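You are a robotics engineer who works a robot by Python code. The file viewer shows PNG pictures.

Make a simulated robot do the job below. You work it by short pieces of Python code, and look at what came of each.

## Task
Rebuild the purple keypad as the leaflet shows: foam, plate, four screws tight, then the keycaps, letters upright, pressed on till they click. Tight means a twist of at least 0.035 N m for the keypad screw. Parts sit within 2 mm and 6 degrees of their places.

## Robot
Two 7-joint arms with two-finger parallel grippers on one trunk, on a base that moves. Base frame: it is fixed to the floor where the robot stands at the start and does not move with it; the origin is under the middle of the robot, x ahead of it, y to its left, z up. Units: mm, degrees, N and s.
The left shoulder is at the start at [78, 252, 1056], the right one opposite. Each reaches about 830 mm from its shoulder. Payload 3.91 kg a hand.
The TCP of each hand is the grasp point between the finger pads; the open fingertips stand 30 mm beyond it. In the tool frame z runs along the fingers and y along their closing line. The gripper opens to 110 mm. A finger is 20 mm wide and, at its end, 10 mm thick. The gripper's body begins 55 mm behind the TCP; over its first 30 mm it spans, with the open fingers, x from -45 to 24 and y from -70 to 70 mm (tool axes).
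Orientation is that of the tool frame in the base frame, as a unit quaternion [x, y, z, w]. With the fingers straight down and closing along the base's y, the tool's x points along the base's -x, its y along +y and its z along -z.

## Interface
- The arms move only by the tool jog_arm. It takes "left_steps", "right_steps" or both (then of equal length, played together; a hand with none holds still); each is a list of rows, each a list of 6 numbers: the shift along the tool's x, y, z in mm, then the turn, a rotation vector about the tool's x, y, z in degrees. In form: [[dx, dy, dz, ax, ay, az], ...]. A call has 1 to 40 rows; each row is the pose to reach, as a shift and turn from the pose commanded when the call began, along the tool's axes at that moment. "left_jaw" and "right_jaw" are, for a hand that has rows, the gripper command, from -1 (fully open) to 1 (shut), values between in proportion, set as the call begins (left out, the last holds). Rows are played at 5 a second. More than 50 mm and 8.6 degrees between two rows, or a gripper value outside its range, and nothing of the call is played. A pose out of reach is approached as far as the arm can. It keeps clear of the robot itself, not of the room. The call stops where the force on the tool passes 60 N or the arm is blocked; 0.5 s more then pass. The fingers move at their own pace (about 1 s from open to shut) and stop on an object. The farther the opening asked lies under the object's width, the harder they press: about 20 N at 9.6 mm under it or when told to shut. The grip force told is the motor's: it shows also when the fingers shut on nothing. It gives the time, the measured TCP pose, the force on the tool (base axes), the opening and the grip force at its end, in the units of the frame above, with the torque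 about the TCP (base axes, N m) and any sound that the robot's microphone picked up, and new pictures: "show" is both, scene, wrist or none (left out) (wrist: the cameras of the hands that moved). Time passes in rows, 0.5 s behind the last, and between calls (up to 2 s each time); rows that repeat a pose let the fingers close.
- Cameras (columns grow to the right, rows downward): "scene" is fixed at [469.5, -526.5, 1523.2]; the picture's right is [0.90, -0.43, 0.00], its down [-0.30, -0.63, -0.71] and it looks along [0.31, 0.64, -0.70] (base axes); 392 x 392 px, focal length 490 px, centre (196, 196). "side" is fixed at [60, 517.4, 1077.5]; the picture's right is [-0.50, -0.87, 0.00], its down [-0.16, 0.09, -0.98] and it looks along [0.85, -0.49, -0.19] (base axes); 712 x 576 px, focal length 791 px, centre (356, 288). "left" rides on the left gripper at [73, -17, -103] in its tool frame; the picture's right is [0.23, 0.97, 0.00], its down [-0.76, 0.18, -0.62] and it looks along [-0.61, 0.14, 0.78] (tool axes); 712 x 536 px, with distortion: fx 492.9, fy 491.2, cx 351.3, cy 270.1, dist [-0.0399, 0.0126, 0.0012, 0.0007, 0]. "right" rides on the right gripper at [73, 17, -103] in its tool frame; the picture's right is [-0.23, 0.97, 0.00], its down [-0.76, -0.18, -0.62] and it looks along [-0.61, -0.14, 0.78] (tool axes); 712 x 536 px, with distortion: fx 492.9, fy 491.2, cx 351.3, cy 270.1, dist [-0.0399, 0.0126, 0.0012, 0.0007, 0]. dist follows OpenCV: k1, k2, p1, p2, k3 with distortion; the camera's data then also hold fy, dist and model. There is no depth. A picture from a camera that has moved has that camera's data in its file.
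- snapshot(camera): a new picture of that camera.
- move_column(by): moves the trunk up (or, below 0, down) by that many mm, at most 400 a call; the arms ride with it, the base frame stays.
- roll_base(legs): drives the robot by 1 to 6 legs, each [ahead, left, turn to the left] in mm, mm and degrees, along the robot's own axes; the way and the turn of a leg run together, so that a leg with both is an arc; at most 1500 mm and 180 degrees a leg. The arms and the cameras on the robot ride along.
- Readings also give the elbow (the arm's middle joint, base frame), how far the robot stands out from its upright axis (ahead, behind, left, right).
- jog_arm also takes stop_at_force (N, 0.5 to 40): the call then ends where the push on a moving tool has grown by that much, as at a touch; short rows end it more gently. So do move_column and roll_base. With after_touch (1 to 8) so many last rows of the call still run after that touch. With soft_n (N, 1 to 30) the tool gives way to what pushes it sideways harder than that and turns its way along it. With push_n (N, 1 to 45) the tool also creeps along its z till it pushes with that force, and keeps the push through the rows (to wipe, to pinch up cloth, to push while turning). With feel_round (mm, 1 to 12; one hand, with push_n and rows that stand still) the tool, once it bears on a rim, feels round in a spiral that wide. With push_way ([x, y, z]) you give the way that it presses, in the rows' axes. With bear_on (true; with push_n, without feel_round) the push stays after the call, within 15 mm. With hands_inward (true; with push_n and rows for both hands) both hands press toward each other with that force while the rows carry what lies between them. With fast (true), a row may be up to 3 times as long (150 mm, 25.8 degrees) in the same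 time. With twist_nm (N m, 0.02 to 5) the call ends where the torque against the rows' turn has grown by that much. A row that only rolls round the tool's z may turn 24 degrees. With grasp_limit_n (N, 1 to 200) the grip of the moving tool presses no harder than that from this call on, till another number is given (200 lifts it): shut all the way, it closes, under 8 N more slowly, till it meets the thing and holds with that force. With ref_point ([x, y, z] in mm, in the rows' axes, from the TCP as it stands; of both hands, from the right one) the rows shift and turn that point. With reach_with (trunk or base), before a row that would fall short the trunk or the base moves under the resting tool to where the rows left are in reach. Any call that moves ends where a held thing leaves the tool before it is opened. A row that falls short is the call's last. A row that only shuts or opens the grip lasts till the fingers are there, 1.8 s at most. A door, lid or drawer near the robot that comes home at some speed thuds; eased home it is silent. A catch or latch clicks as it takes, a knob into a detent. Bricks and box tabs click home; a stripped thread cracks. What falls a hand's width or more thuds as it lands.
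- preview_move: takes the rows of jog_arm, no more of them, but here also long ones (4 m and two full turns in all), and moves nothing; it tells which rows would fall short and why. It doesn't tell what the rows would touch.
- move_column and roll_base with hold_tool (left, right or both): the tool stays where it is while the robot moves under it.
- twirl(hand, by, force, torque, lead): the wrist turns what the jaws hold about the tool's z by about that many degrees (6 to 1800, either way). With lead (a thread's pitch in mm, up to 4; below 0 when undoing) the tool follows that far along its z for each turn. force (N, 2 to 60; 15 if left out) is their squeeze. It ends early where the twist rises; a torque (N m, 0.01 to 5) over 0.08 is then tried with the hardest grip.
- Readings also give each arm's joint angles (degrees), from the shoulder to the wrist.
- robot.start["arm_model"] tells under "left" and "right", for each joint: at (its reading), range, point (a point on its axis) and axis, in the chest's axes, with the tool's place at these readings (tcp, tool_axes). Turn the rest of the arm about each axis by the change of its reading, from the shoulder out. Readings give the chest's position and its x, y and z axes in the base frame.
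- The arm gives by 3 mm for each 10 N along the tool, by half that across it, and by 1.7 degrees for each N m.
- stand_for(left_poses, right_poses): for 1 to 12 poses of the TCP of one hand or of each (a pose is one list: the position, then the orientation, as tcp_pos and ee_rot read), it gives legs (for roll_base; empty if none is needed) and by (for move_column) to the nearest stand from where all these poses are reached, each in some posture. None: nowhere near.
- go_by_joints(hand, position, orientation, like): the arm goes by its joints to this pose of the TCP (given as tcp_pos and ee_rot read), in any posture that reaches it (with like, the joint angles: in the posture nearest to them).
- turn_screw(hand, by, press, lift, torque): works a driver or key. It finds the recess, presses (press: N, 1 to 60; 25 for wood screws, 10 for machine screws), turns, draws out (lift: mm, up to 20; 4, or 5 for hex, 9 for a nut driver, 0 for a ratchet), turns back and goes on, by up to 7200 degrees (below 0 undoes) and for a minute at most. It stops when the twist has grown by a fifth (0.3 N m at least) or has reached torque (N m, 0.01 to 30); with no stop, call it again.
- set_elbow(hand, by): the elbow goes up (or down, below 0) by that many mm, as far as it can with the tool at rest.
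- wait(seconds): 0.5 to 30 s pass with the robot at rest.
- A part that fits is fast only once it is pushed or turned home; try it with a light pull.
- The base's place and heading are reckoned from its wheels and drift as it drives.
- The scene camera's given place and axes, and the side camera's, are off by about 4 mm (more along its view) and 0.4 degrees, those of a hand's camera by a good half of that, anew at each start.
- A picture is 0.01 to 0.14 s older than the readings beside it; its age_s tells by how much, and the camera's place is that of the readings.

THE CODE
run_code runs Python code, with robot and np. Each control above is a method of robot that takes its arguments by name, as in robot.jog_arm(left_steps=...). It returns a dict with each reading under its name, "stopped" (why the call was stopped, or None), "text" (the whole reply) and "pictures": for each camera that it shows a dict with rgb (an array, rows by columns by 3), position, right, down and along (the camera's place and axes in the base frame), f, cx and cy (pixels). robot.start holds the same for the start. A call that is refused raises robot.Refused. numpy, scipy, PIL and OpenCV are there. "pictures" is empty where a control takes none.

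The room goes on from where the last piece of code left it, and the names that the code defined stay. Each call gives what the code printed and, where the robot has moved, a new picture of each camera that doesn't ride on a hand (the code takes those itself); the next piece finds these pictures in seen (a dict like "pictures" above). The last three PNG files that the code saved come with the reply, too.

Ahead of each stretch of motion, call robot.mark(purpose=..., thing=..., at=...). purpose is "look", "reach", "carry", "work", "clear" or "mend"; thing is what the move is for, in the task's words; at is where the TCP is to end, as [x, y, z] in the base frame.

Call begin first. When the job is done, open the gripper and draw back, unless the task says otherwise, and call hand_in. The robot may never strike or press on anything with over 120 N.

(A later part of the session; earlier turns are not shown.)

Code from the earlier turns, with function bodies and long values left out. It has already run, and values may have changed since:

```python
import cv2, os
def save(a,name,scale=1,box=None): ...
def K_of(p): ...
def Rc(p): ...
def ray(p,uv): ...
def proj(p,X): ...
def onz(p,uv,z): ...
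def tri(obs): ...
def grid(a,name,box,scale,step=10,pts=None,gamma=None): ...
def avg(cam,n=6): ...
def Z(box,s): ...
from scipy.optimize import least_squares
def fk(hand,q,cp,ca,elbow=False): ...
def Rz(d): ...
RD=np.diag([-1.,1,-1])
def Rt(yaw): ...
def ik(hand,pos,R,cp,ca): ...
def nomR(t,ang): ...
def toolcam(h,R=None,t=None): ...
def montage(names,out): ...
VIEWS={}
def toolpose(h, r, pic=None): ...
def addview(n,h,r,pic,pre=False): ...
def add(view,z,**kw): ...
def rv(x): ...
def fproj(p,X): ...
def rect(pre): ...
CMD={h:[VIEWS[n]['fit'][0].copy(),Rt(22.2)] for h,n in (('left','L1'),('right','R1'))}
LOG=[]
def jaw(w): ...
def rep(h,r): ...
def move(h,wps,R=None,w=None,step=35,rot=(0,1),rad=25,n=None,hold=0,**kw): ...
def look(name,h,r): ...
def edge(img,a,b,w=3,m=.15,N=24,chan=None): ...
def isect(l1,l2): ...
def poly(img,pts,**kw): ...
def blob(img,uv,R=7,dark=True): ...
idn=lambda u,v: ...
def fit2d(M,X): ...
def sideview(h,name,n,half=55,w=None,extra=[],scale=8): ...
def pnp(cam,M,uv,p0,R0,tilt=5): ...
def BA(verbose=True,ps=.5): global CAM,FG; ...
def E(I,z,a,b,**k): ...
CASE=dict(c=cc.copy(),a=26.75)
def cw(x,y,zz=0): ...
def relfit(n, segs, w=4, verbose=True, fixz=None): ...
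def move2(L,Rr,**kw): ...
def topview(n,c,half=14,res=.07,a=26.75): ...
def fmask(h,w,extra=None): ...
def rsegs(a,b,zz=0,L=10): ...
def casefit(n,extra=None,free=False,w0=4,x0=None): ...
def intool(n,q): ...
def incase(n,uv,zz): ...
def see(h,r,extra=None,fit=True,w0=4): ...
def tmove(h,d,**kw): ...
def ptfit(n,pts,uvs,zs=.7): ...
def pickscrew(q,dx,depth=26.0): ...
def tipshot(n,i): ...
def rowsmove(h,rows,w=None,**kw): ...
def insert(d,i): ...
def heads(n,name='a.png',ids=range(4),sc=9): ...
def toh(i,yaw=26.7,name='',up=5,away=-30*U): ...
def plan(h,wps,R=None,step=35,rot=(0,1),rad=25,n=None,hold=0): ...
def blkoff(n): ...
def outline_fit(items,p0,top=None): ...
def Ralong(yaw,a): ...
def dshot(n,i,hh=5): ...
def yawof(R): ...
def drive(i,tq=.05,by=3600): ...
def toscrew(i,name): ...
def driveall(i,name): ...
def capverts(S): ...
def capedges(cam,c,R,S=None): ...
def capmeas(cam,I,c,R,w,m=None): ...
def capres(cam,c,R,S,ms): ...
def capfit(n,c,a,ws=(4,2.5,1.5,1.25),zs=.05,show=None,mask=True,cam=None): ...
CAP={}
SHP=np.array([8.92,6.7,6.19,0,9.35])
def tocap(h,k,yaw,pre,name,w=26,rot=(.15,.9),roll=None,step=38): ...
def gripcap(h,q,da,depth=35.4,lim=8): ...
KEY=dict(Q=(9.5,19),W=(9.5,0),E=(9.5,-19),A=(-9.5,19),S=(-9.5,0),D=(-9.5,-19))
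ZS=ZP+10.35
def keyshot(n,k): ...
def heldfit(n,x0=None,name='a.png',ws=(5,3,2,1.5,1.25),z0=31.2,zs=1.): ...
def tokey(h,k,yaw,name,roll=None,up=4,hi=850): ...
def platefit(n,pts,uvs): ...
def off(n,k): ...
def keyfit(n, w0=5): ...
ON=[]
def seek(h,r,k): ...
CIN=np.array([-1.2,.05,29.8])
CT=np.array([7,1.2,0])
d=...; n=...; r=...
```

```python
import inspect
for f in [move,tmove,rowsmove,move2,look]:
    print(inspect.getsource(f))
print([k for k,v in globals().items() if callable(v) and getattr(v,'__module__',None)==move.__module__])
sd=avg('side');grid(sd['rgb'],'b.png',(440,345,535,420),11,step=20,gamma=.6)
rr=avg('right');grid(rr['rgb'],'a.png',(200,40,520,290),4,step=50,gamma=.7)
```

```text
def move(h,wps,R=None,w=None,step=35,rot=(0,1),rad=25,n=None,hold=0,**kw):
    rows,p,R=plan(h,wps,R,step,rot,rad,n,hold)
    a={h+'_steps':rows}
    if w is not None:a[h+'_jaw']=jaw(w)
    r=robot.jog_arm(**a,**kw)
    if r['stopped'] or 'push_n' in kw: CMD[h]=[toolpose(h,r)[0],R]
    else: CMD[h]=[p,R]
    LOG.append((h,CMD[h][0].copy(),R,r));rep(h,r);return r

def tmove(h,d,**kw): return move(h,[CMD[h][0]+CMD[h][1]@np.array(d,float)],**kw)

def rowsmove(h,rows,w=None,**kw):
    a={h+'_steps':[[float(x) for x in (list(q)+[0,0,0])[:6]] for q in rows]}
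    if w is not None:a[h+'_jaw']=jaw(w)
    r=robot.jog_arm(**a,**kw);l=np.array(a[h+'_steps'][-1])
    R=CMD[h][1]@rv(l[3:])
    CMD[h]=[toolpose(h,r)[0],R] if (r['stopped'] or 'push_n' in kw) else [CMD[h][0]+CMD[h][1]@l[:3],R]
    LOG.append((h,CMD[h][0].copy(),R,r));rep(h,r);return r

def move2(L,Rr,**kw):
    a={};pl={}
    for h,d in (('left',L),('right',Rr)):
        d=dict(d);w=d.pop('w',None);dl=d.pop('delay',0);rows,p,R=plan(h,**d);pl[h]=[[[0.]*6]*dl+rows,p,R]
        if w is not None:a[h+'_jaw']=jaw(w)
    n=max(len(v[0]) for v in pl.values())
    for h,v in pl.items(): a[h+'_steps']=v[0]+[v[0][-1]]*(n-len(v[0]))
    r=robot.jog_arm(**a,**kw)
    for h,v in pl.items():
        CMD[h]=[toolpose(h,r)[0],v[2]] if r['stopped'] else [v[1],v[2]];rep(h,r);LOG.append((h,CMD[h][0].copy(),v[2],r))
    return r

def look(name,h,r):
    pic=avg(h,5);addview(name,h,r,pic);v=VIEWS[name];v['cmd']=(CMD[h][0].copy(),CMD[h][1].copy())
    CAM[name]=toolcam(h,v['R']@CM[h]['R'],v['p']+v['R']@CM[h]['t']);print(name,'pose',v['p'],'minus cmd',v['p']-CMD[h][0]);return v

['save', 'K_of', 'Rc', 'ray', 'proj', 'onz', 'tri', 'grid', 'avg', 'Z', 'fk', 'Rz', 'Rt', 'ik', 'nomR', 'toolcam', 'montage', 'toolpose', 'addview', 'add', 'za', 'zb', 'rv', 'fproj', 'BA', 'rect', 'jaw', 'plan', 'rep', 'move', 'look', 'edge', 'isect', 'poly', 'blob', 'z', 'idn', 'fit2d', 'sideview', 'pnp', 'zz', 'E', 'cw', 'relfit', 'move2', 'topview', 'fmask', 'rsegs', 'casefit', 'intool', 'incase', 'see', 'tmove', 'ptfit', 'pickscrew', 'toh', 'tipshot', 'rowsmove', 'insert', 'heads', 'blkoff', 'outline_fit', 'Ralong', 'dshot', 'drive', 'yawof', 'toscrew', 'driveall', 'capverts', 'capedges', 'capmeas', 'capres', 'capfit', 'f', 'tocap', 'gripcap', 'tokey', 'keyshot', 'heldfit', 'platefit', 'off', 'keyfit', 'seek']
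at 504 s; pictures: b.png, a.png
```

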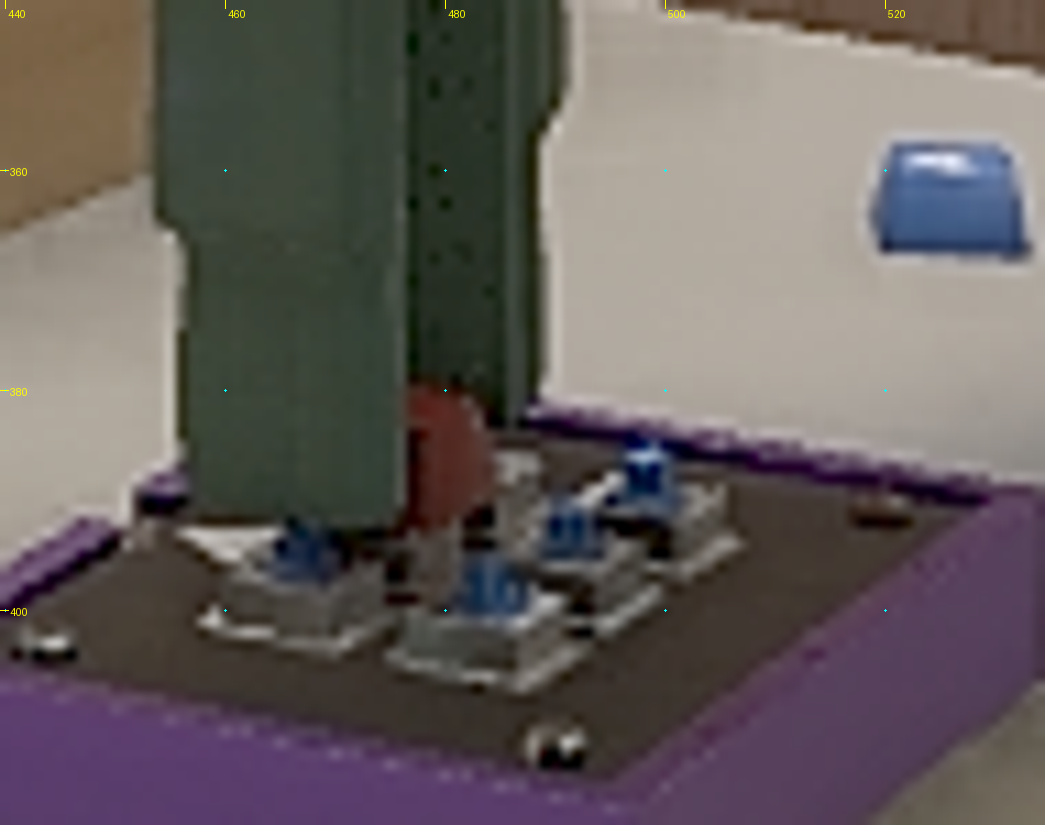

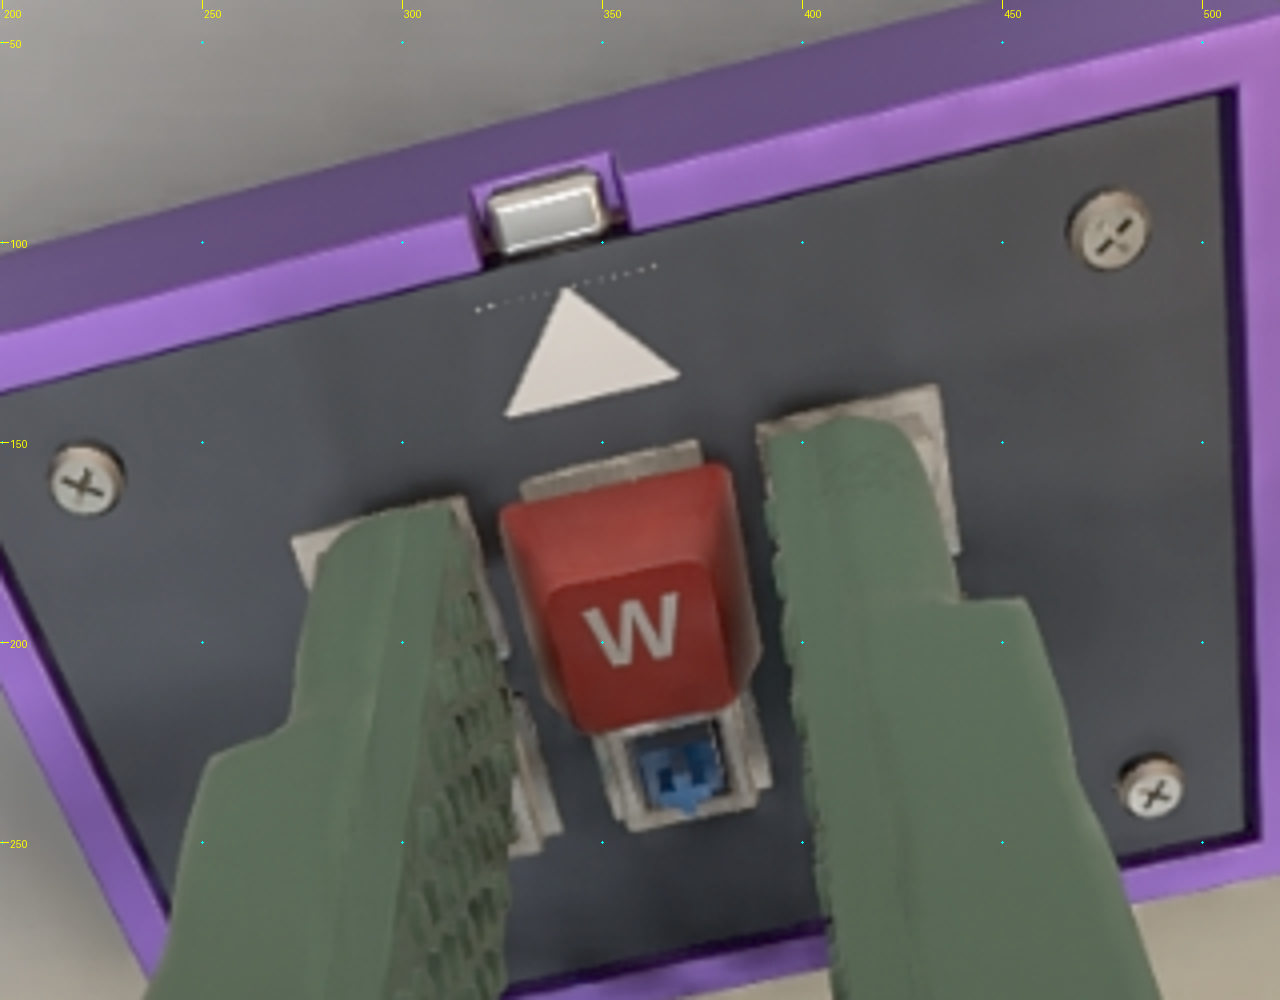

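```python
def caph(n,k,z0=-1.,show=None,ws=(4,2.5,1.5,1.25),sxy=.05):
    # height of a mounted cap's lower edge over the stem top, with the cap taken as centred on the stem
    v=VIEWS[n];cam=v['cam'];I=v['rgb'];cc,a=v['case'];c=cc+Rz(a)@np.array([*KEY[k],ZS+z0]);x=np.zeros(4)
    m=cv2.erode(fmask(v['h'],v['r'][v['h']+'_opening']),np.ones((5,5),np.uint8))
    for w in ws:
        ms=capmeas(cam,I,c+x[:3],Rz(a+x[3]),w,m)
        s=least_squares(lambda x:np.r_[capres(cam,c+x[:3],Rz(a+x[3]),SHP,ms)/.3,x[:2]/sxy,x[2]/10,x[3]/20],x,loss='soft_l1' if sxy>1 else 'linear');x=s.x
    print(n,k,'lower edge over stem top',round(z0+x[2],2),'xy',Rz(-a)[:2,:2]@x[:2],'yaw',round(x[3],1),'n',len(ms),'rms',round(np.sqrt(np.mean(s.fun[:-4]**2))*.3,2))
    if show:
        pts=proj(cam,c+x[:3]+capverts(SHP)@Rz(a+x[3]).T);u,w_=pts.mean(0).astype(int);grid(I,show,(u-85,w_-70,u+85,w_+70),6,step=50,pts=pts,gamma=.7)
    return z0+x[2]
ON.append('W');h='right';r=LOG[-1][3]
n=see(h,r,fit=False);keyfit(n);caph(n,'W');caph(n,'W',sxy=3)
robot.mark(purpose='reach',thing='red W keycap, to press it',at=list(cw(*KEY['W'],ZS+9.35+30.4+5)))
p=CMD[h][0];g=cw(*KEY['W'],ZS+9.35+30.4+5)
r=move(h,[p+[0,0,8],g],Rt(208),n=3,rot=(.3,1),rad=3)
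n=see(h,r,fit=False);keyfit(n);caph(n,'W',show='a.png');caph(n,'W',sxy=3);print(intool(n,[*KEY['W'],ZS+9.35]))
SW0=avg('side');grid(SW0['rgb'],'b.png',(440,345,535,420),11,step=20,gamma=.6)
```

```text
R62 pose [711.78   7.26 840.08] minus cmd [ 0.33  0.05 -0.9 ]
R62 keyfit [-0.34  0.26 -0.12  0.15] n 35 rms 0.42
R62 W lower edge over stem top -1.65 xy [0.03 0.16] yaw -1.4 n 12 rms 0.48
R62 W lower edge over stem top 0.27 xy [1.1  0.25] yaw -2.6 n 11 rms 0.43
right t 504.9 stop None cmd [710.59   4.7  853.39] tcp [711.5, 3.9, 852.4] fk [710.82   4.4  853.99] rpy [   0.04    0.17 -151.98] 
  F [0.5, -0.4, -1.1] open 21.8 grip 0.0 q [117.3, 11.7, -85.2, 92.3, -95.3, 93.9, 74.4] chest [315.9, -164.5, 1065.5]
   right joints allow a turn about the tool's z of [100.0, -240.0]
R63 pose [710.9    4.5  853.35] minus cmd [ 0.31 -0.2  -0.04]
R63 keyfit [-0.13  0.84  0.95  0.23] n 37 rms 0.39
R63 W lower edge over stem top -1.4 xy [0.02 0.01] yaw -1.5 n 12 rms 0.26
R63 W lower edge over stem top 0.18 xy [ 0.81 -0.14] yaw -1.5 n 12 rms 0.2
[-0.   -1.19 34.41]
at 505 s; pictures: scene, side, a.png, b.png
```

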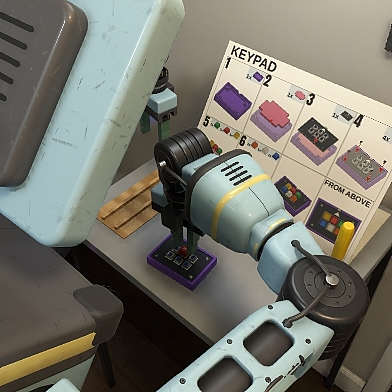

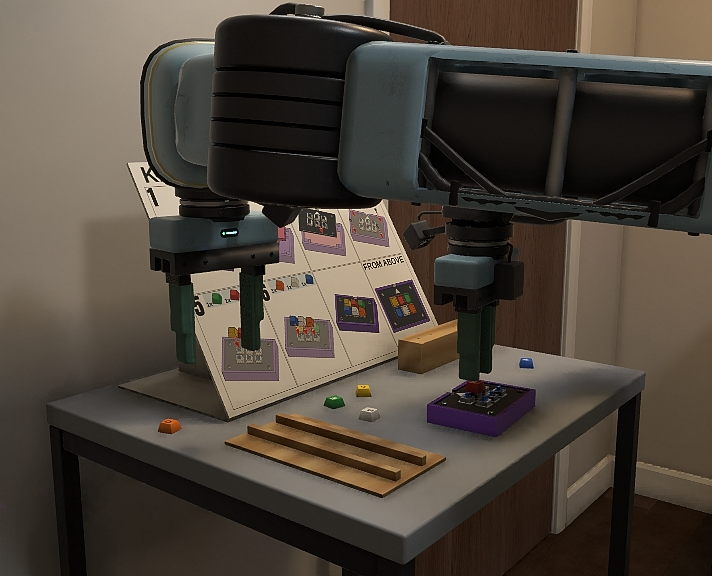

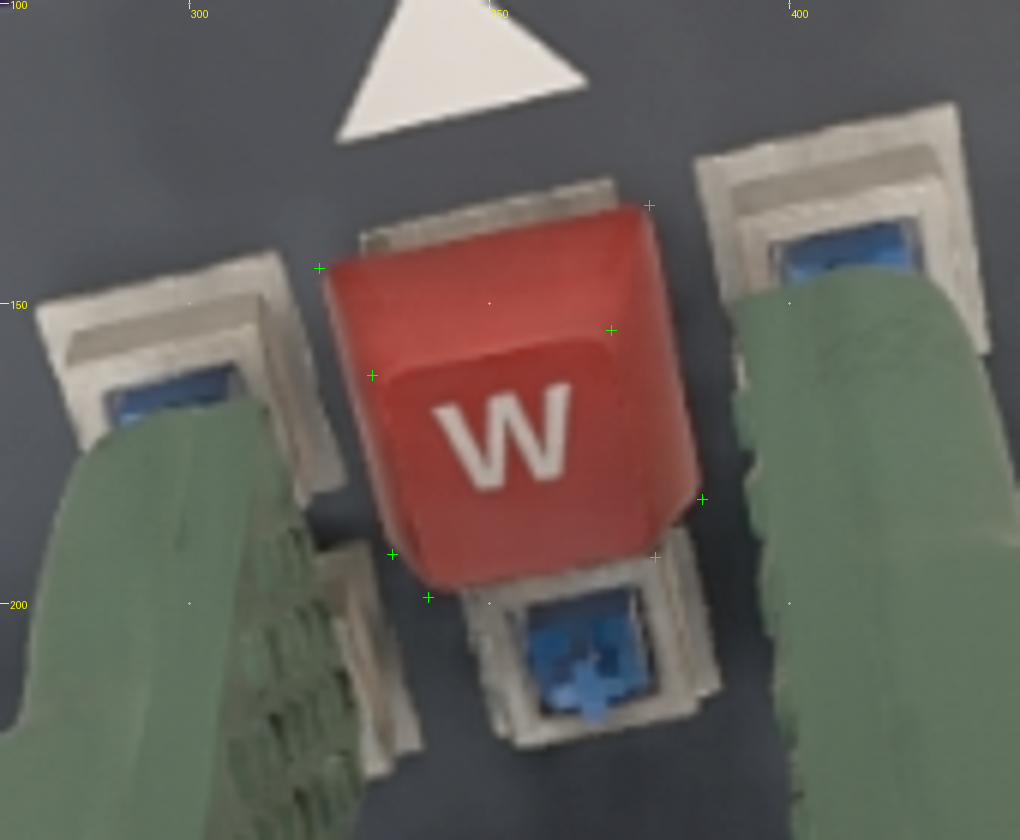

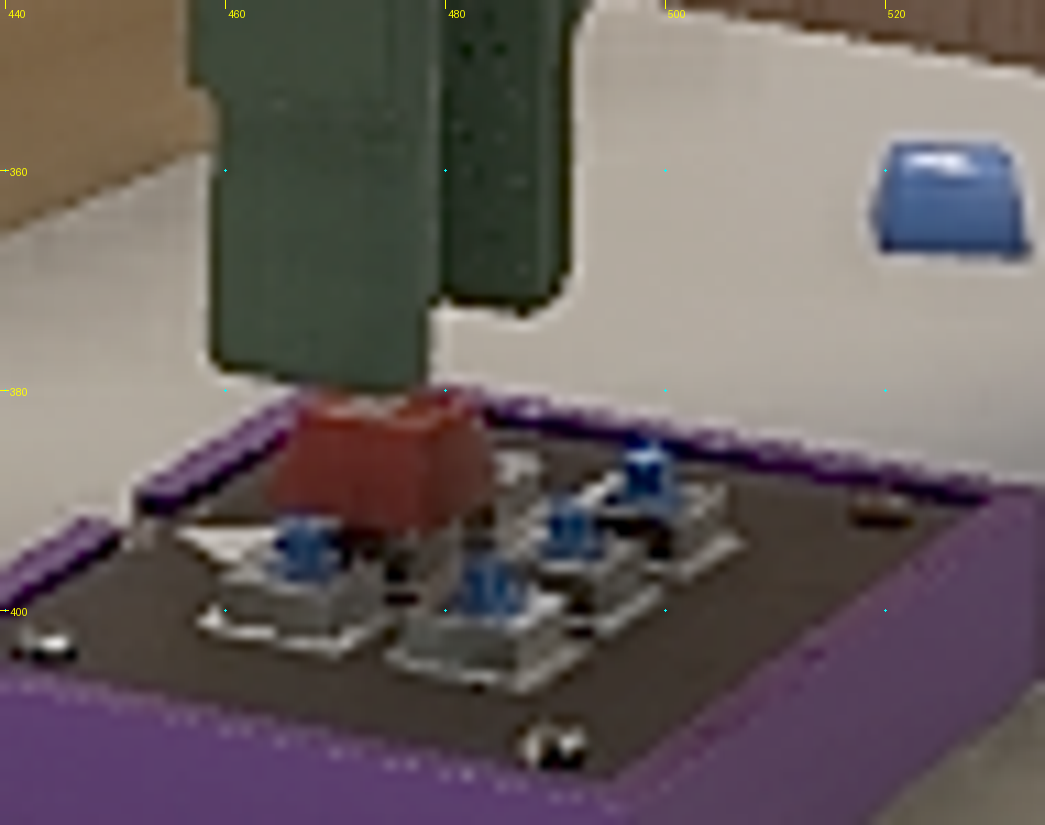

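```python
robot.mark(purpose='work',thing='red W keycap: press on till it clicks',at=list(cw(*KEY['W'],ZS+9.35+30.4-7)))
r=rowsmove(h,[[0,-1.1,0]],w=0,grasp_limit_n=15)
if r['right_opening']>1.5: r=rowsmove(h,[[0,0,0]],w=0)
r=rowsmove(h,[[0,0,z] for z in (2,4,5.5,7,8.5,9.5,9.5,9.5)],stop_at_force=8)
sd=avg('side');grid(sd['rgb'],'b.png',(440,345,535,420),11,step=20,gamma=.6)
n=see(h,r,fit=False);keyfit(n);print(intool(n,[*KEY['W'],ZS+9.35]));grid(VIEWS[n]['rgb'],'a.png',(200,40,520,290),4,step=50,gamma=.7)
```

```text
right t 505.8 stop None cmd [710.07   5.67 853.39] tcp [711.5, 5.3, 853.0] fk [710.45   5.79 853.92] rpy [   0.03    0.11 -151.98] 
  F [-0.3, 0.0, 0.4] open 0.3 grip 0.2 q [117.3, 11.5, -85.2, 92.1, -95.3, 93.9, 74.4] chest [315.9, -164.2, 1065.5]
   right joints allow a turn about the tool's z of [100.0, -240.0]
right t 507.5 stop None cmd [710.07   5.67 843.89] tcp [710.6, 5.1, 844.2] fk [709.83   5.88 843.93] rpy [   0.01    0.11 -151.97] 
  F [-0.6, 0.6, -0.1] open 0.3 grip 0.1 q [116.4, 11.5, -85.8, 92.1, -96.2, 93.1, 74.4] chest [315.9, -164.3, 1065.5]
   left_mean force [-0.58, 0.34, -0.3]
   right_mean force [-0.31, -0.28, 0.35]
   right joints allow a turn about the tool's z of [100.0, -240.0]
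   heard click
R64 pose [709.83   5.22 843.83] minus cmd [-0.25 -0.44 -0.06]
R64 keyfit [-0.45  0.14  0.16  0.18] n 43 rms 0.35
[ 0.05  0.46 25.68]
at 508 s; pictures: scene, side, b.png, a.png
```

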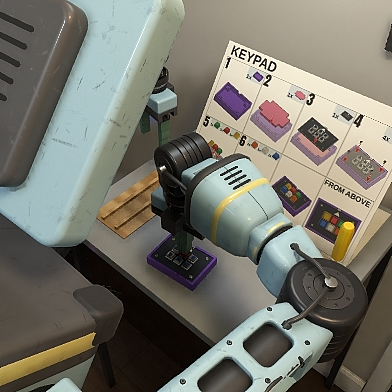

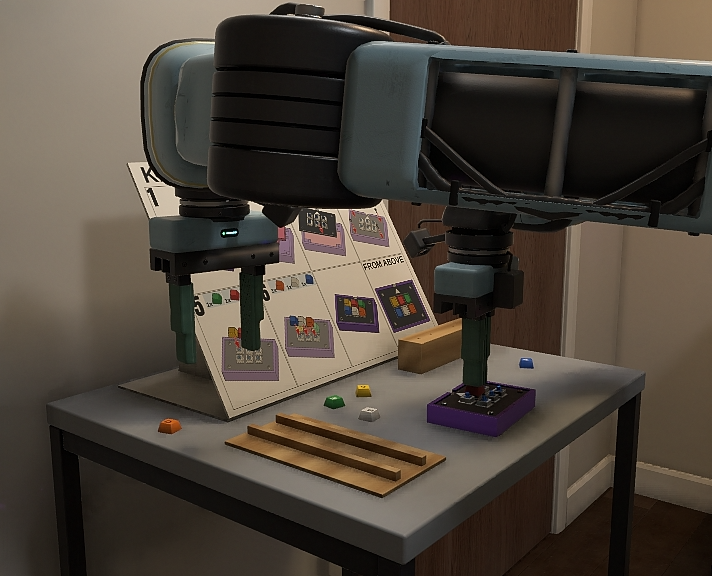

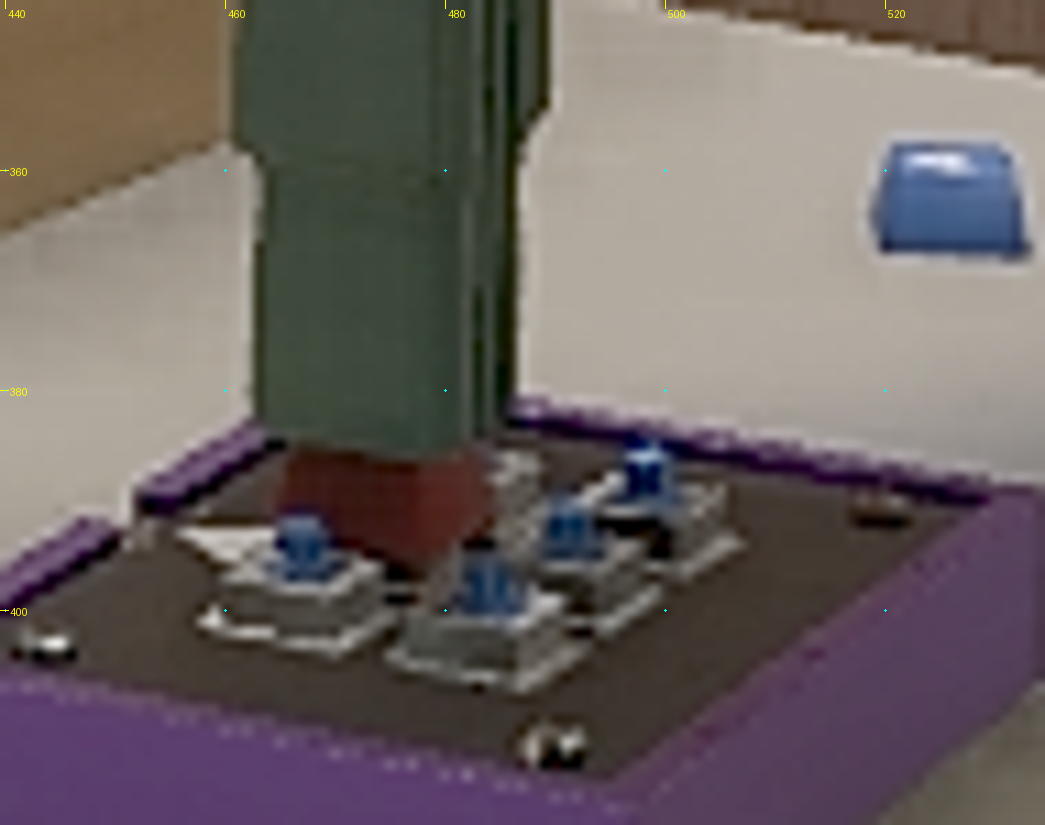

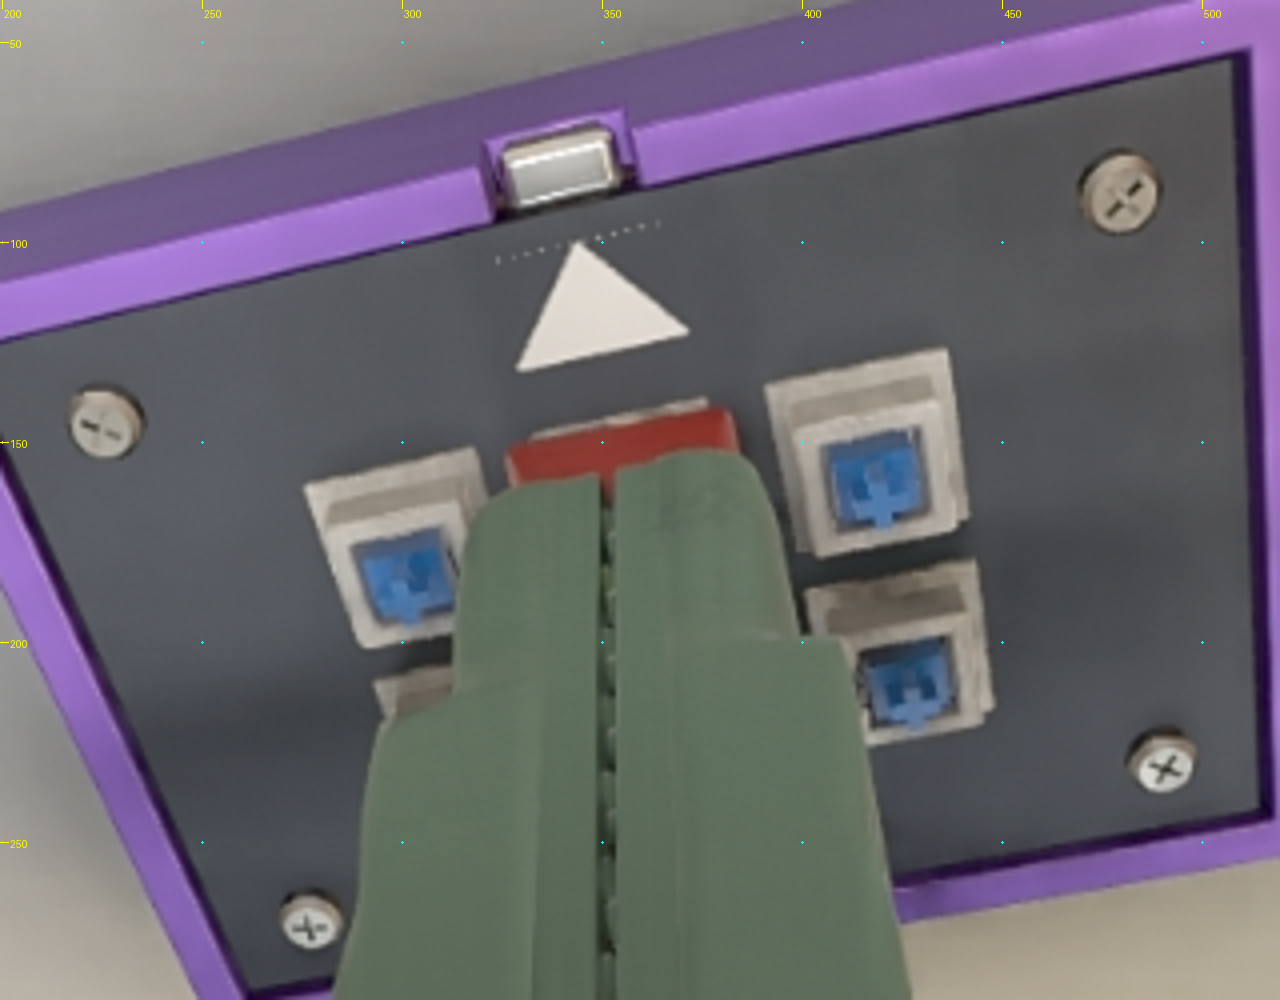

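```python
r=rowsmove(h,[[0,0,z] for z in (1,2,3,4,5,6,7,8,9,9,9)],stop_at_force=15)
sd=avg('side');grid(sd['rgb'],'b.png',(440,345,535,420),11,step=20,gamma=.6)
n=see(h,r,fit=False);keyfit(n);print(intool(n,[*KEY['W'],ZS+9.35]));grid(VIEWS[n]['rgb'],'a.png',(200,40,520,290),4,step=50,gamma=.7)
```

```text
right t 509.9 stop None cmd [710.07   5.67 834.89] tcp [710.6, 4.6, 840.4] fk [709.9    5.71 841.  ] rpy [   0.03    0.29 -151.97] 
  F [0.2, -1.2, 12.4] open 0.3 grip 0.1 q [116.1, 11.5, -86.0, 92.0, -96.6, 92.8, 74.3] chest [315.3, -164.8, 1065.6]
   left_mean force [-0.23, 0.04, 0.18]
   right_mean force [-0.15, -1.48, 12.72]
   right joints allow a turn about the tool's z of [100.0, -240.0]
   heard snap
R65 pose [710.02   5.14 840.47] minus cmd [-0.05 -0.53  5.58]
R65 keyfit [-0.13  0.09 -0.15  0.2 ] n 43 rms 0.36
[ 0.11  0.47 22.64]
at 510 s; pictures: scene, side, b.png, a.png
```

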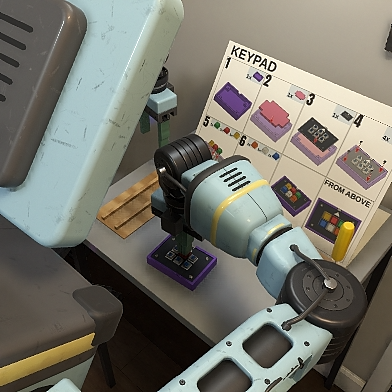

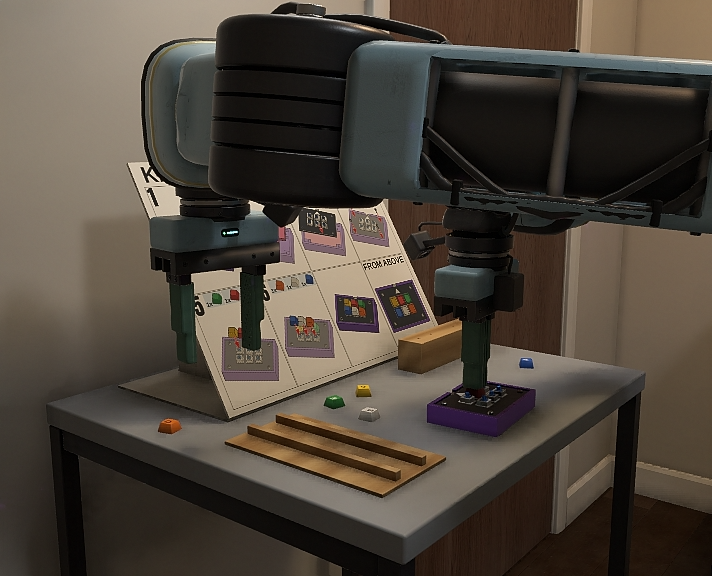

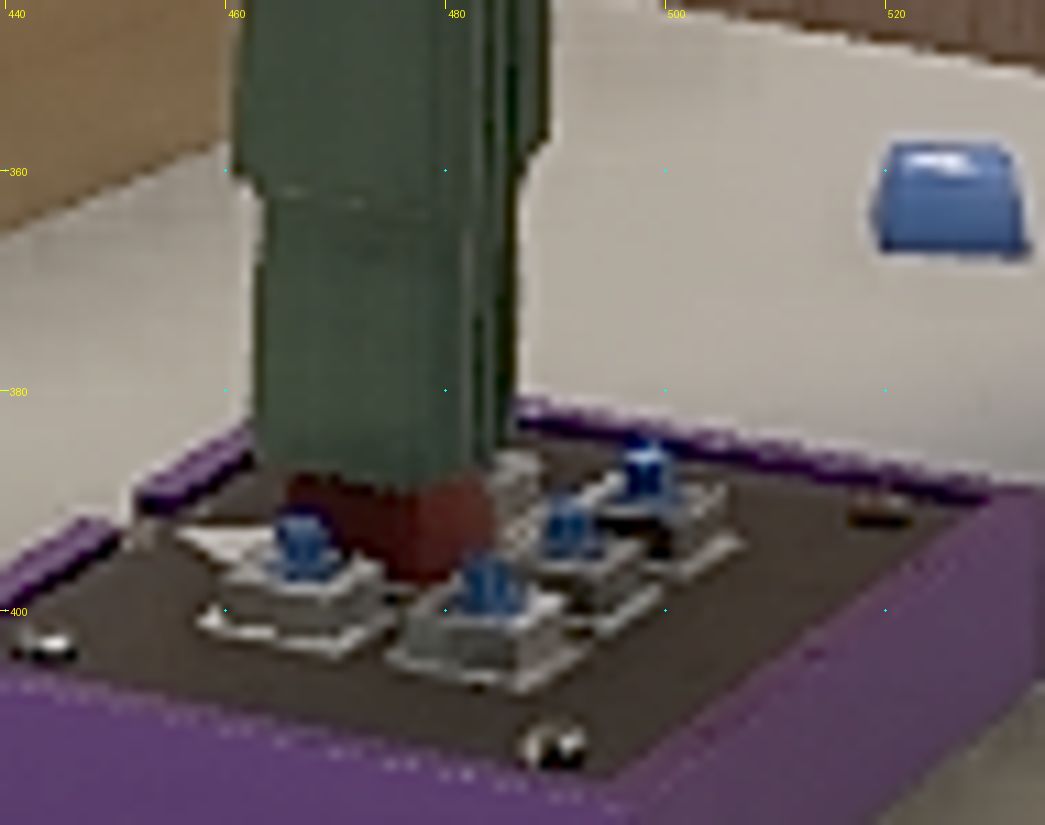

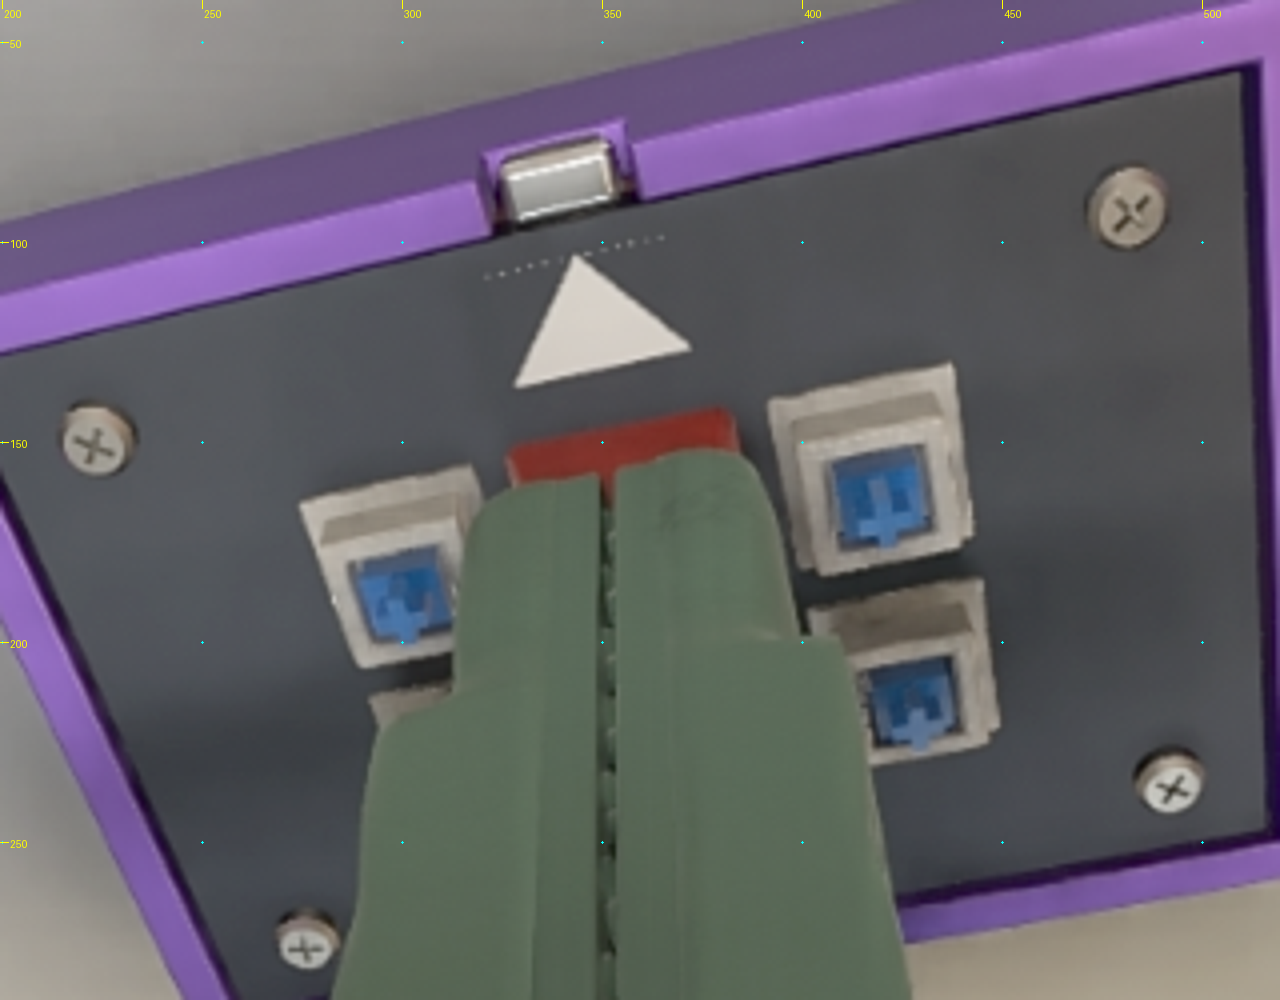

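```python
robot.mark(purpose='clear',thing='red W keycap',at=list(CMD[h][0]+[0,0,30]))
r=rowsmove(h,[[0,0,-12],[0,0,-30]])
n=see(h,r,fit=False);keyfit(n);caph(n,'W',z0=-3.7,show='c.png')
cA=CAP['A'][0];cE=CAP['E'][0];print(CAP)
robot.mark(purpose='reach',thing='green E keycap (left hand); the right hand makes room, toward the blue A',at=list(cE+[0,0,31.2]))
r=move2(dict(wps=[cE+[0,0,85],cE+[0,0,47]],R=Rt(11.7),w=26,step=35,rad=25,hold=2,delay=3),
        dict(wps=[cA+[0,0,88],cA+[0,0,47]],R=Rt(233.7),w=26,step=35,rad=25,rot=(.05,.85)))
def capsee(h,r,k,show='a.png'):
    n=see(h,r,fit=False);c,a,_=capfit(n,*CAP[k],ws=(6,4,2.5,1.5,1.25),show=show);v=VIEWS[n]
    q=v['R'].T@(c-v['p']);da=(a-yawof(v['R'])+45)%90-45;print('cap in tool',q,'dyaw',da);return n,q,da
nA,qA,daA=capsee('right',r,'A','b.png')
h='left';n,q,da=capsee(h,r,'E')
```

```text
right t 510.7 stop None cmd [710.07   5.67 864.89] tcp [710.1, 3.5, 863.8] fk [710.06   4.87 863.  ] rpy [   0.01    0.09 -151.98] 
  F [0.4, -0.6, 0.2] open 0.3 grip 0.1 q [118.0, 11.6, -84.4, 92.5, -94.5, 94.8, 74.7] chest [316.6, -164.2, 1064.7]
   right joints allow a turn about the tool's z of [100.0, -240.0]
R66 pose [709.79   4.55 862.93] minus cmd [-0.28 -1.12 -1.96]
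R66 keyfit [ 0.57 -0.57 -0.3   0.13] n 43 rms 0.34
R66 W lower edge over stem top -2.76 xy [0.02 0.04] yaw -0.3 n 6 rms 0.4
{'Q': [array([824.63,  76.64, 780.7 ]), np.float64(-23.77462045754355)], 'W': [array([740.15, -86.72, 780.7 ]), np.float64(81.21111525646177)], 'E': [array([807.34, 123.76, 780.7 ]), np.float64(101.68090088268144)], 'A': [array([ 820.62, -163.76,  780.7 ]), np.float64(53.74425281788615)], 'S': [array([753.85, 110.04, 780.7 ]), np.float64(208.71506576314346)], 'D': [array([823.3 , 303.35, 780.7 ]), np.float64(33.078238210748)]}
left t 513.2 stop None cmd [807.34 123.76 827.7 ] tcp [806.5, 123.2, 828.1] fk [806.55 123.92 827.17] rpy [ 0.11  0.26 11.81] 
  F [0.1, 0.2, -0.5] open 25.4 grip 0.0 q [122.0, 13.3, -95.8, 64.3, 92.1, -84.6, 40.5] chest [316.7, -164.3, 1064.6]
   left_mean force [0.44, -0.03, -0.04]
   right_mean force [-0.17, 0.02, 0.12]
   left joints allow a turn about the tool's z of [210.0, -130.0]
   right joints allow a turn about the tool's z of [140.0, -200.0]
right t 513.2 stop None cmd [ 820.62 -163.76  827.7 ] tcp [821.3, -163.9, 827.3] fk [ 821.74 -163.73  827.32] rpy [   0.02   -0.08 -126.25] 
  F [0.2, 0.1, 0.2] open 26.1 grip 0.1 q [114.6, 39.8, -85.3, 100.3, -96.3, 90.7, 28.7] chest [316.7, -164.3, 1064.6]
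   left_mean force [0.44, -0.03, -0.04]
   right_mean force [-0.17, 0.02, 0.12]
   left joints allow a turn about the tool's z of [210.0, -130.0]
   right joints allow a turn about the tool's z of [140.0, -200.0]
R67 pose [ 820.94 -163.73  827.44] minus cmd [ 0.32  0.03 -0.27]
R67 cap [ 820.87 -163.49  780.7 ] 53.9 n 12 rms 0.33
cap in tool [ 0.22 -0.22 46.74] dyaw 0.15229502097923842
L14 pose [806.64 123.73 827.82] minus cmd [-0.7  -0.03  0.12]
L14 cap [807.97 122.21 780.7 ] 101.0 n 10 rms 0.41
cap in tool [-1.2  -1.85 47.11] dyaw -0.8054782327594694
at 513 s; pictures: scene, side, c.png, b.png, a.png
```

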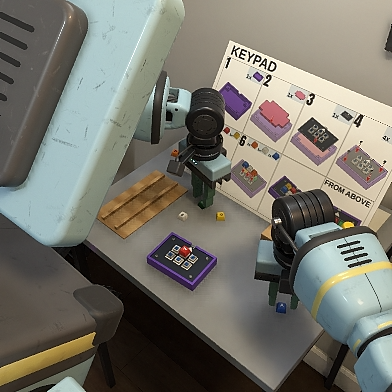

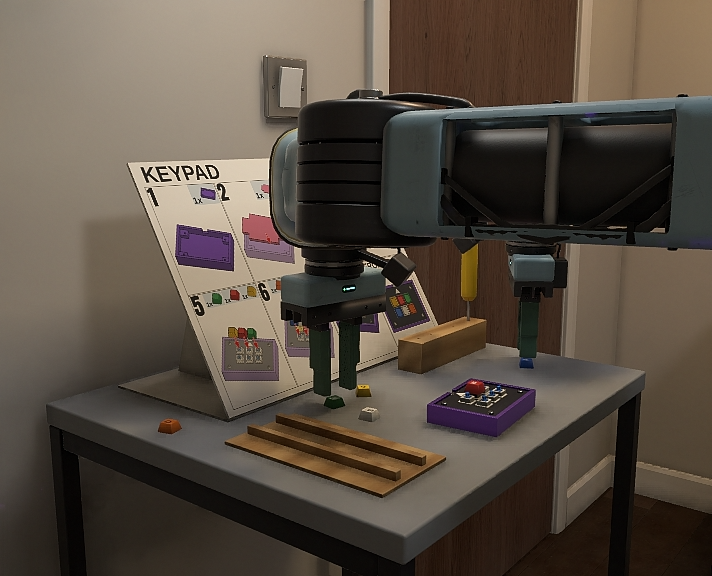

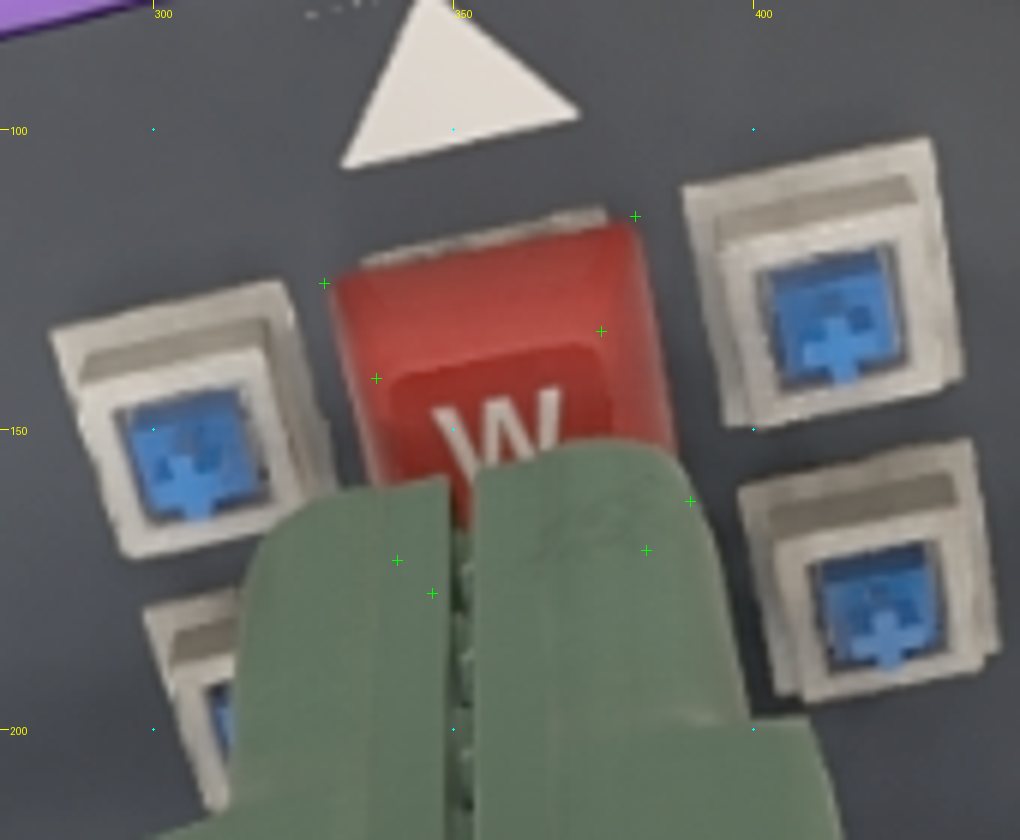

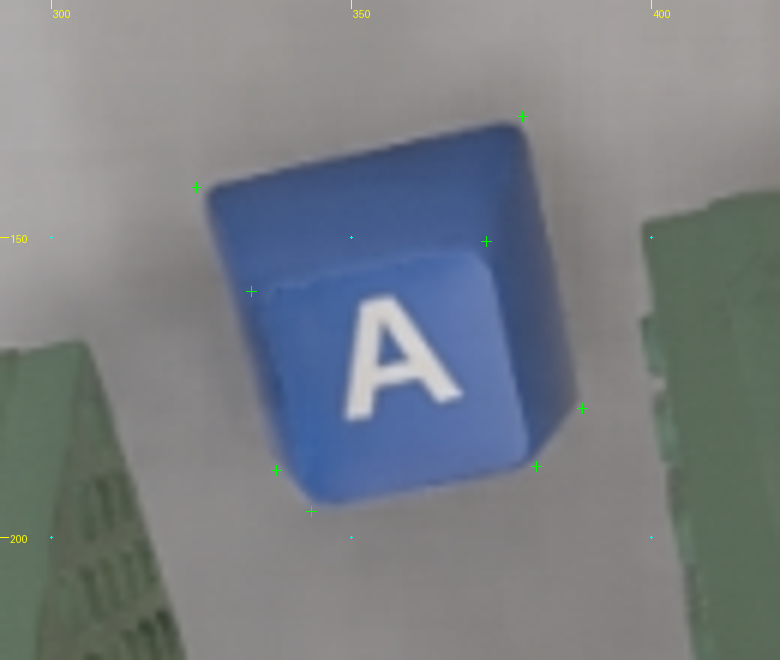

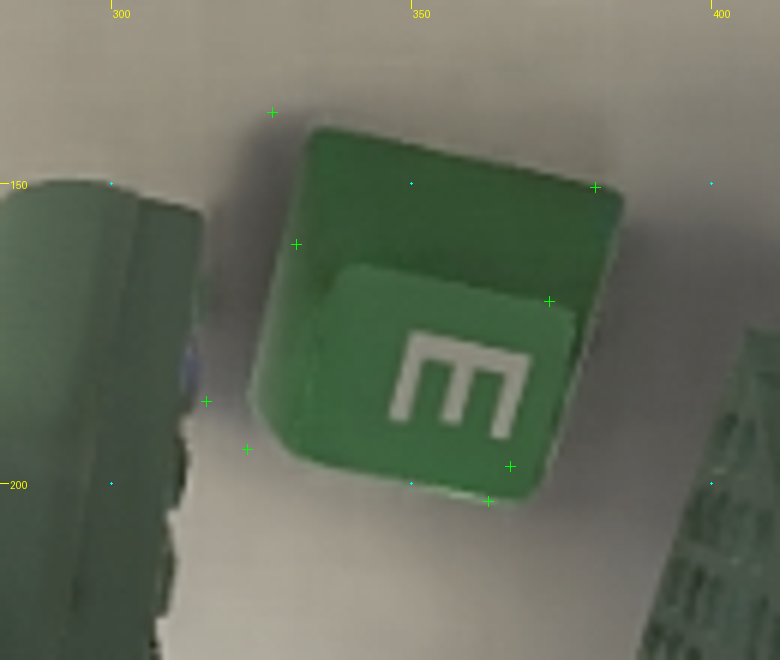

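```python
print(RD,SHP,CIN,CT)
def caprefit(n,k,d=(0,0,0),show='a.png',ws=(3,2,1.5,1.25)):
    v=VIEWS[n];c,a,_=capfit(n,CAP[k][0]+v['R']@np.array(d,float),CAP[k][1],ws=ws,show=show)
    q=v['R'].T@(c-v['p']);da=(a-yawof(v['R'])+45)%90-45;print('cap in tool',q,'dyaw',da);return q,da
q,da=caprefit(n,'E')
```

```text
[[-1.  0.  0.]
 [ 0.  1.  0.]
 [ 0.  0. -1.]] [8.92 6.7  6.19 0.   9.35] [-1.2   0.05 29.8 ] [7.  1.2 0. ]
L14 cap [807.57 124.11 780.7 ] 101.3 n 12 rms 0.4
cap in tool [-1.21  0.09 47.12] dyaw -0.5463671074298873
at 513 s; pictures: a.png
```

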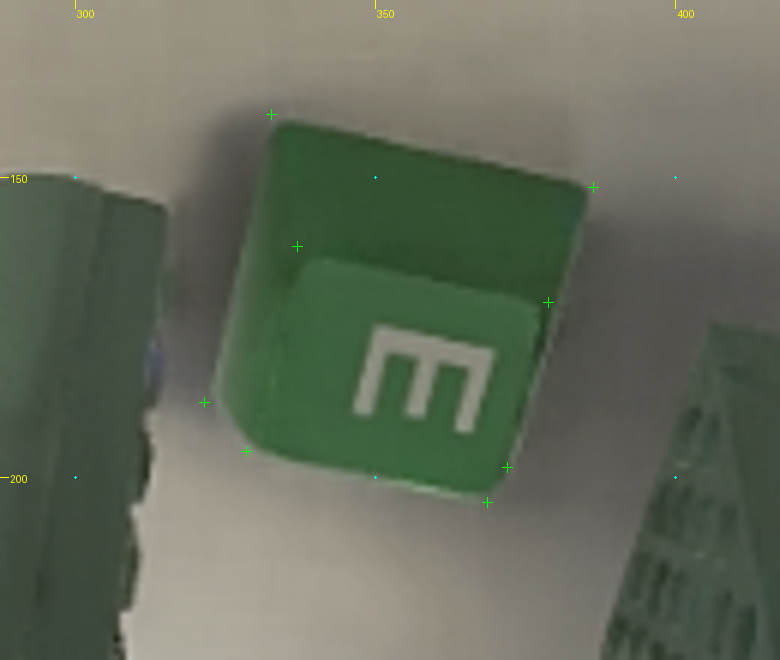

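```python
r=gripcap(h,q,da,31.2,3)
n=see(h,r,fit=False);VIEWS[n]['rel']=90
c,x=heldfit(n,ws=(3,2,1.5,1.25))
sideview(h,'b.png',n,half=35,scale=10);
```

```text
left t 514.2 stop None cmd [808.27 124.03 811.9 ] tcp [808.3, 123.9, 812.1] fk [808.42 125.15 811.97] rpy [ 0.02  0.16 11.27] 
  F [-0.2, 0.2, 0.4] open 25.4 grip 0.1 q [120.5, 12.9, -96.0, 63.2, 91.1, -83.4, 39.4] chest [316.7, -164.1, 1064.6]
   left joints allow a turn about the tool's z of [210.0, -130.0]
left t 515.6 stop None cmd [808.27 124.03 811.9 ] tcp [808.4, 123.6, 813.7] fk [808.47 124.68 812.99] rpy [ 0.03  0.11 11.27] 
  F [0.7, 0.5, 2.3] open 16.5 grip 4.6 q [120.6, 12.9, -96.0, 63.3, 91.1, -83.4, 39.5] chest [316.6, -164.2, 1064.6]
   left_mean force [-0.19, 0.29, 1.35]
   right_mean force [0.22, 0.08, 0.04]
   left joints allow a turn about the tool's z of [210.0, -130.0]
L15 pose [808.64 124.04 813.42] minus cmd [0.37 0.01 1.52]
L15 held [ 0.42 -0.   33.53] tilt [0.96 1.86 0.2 ] n 6 rms 0.14
at 516 s; pictures: scene, side, a.png, b.png
```

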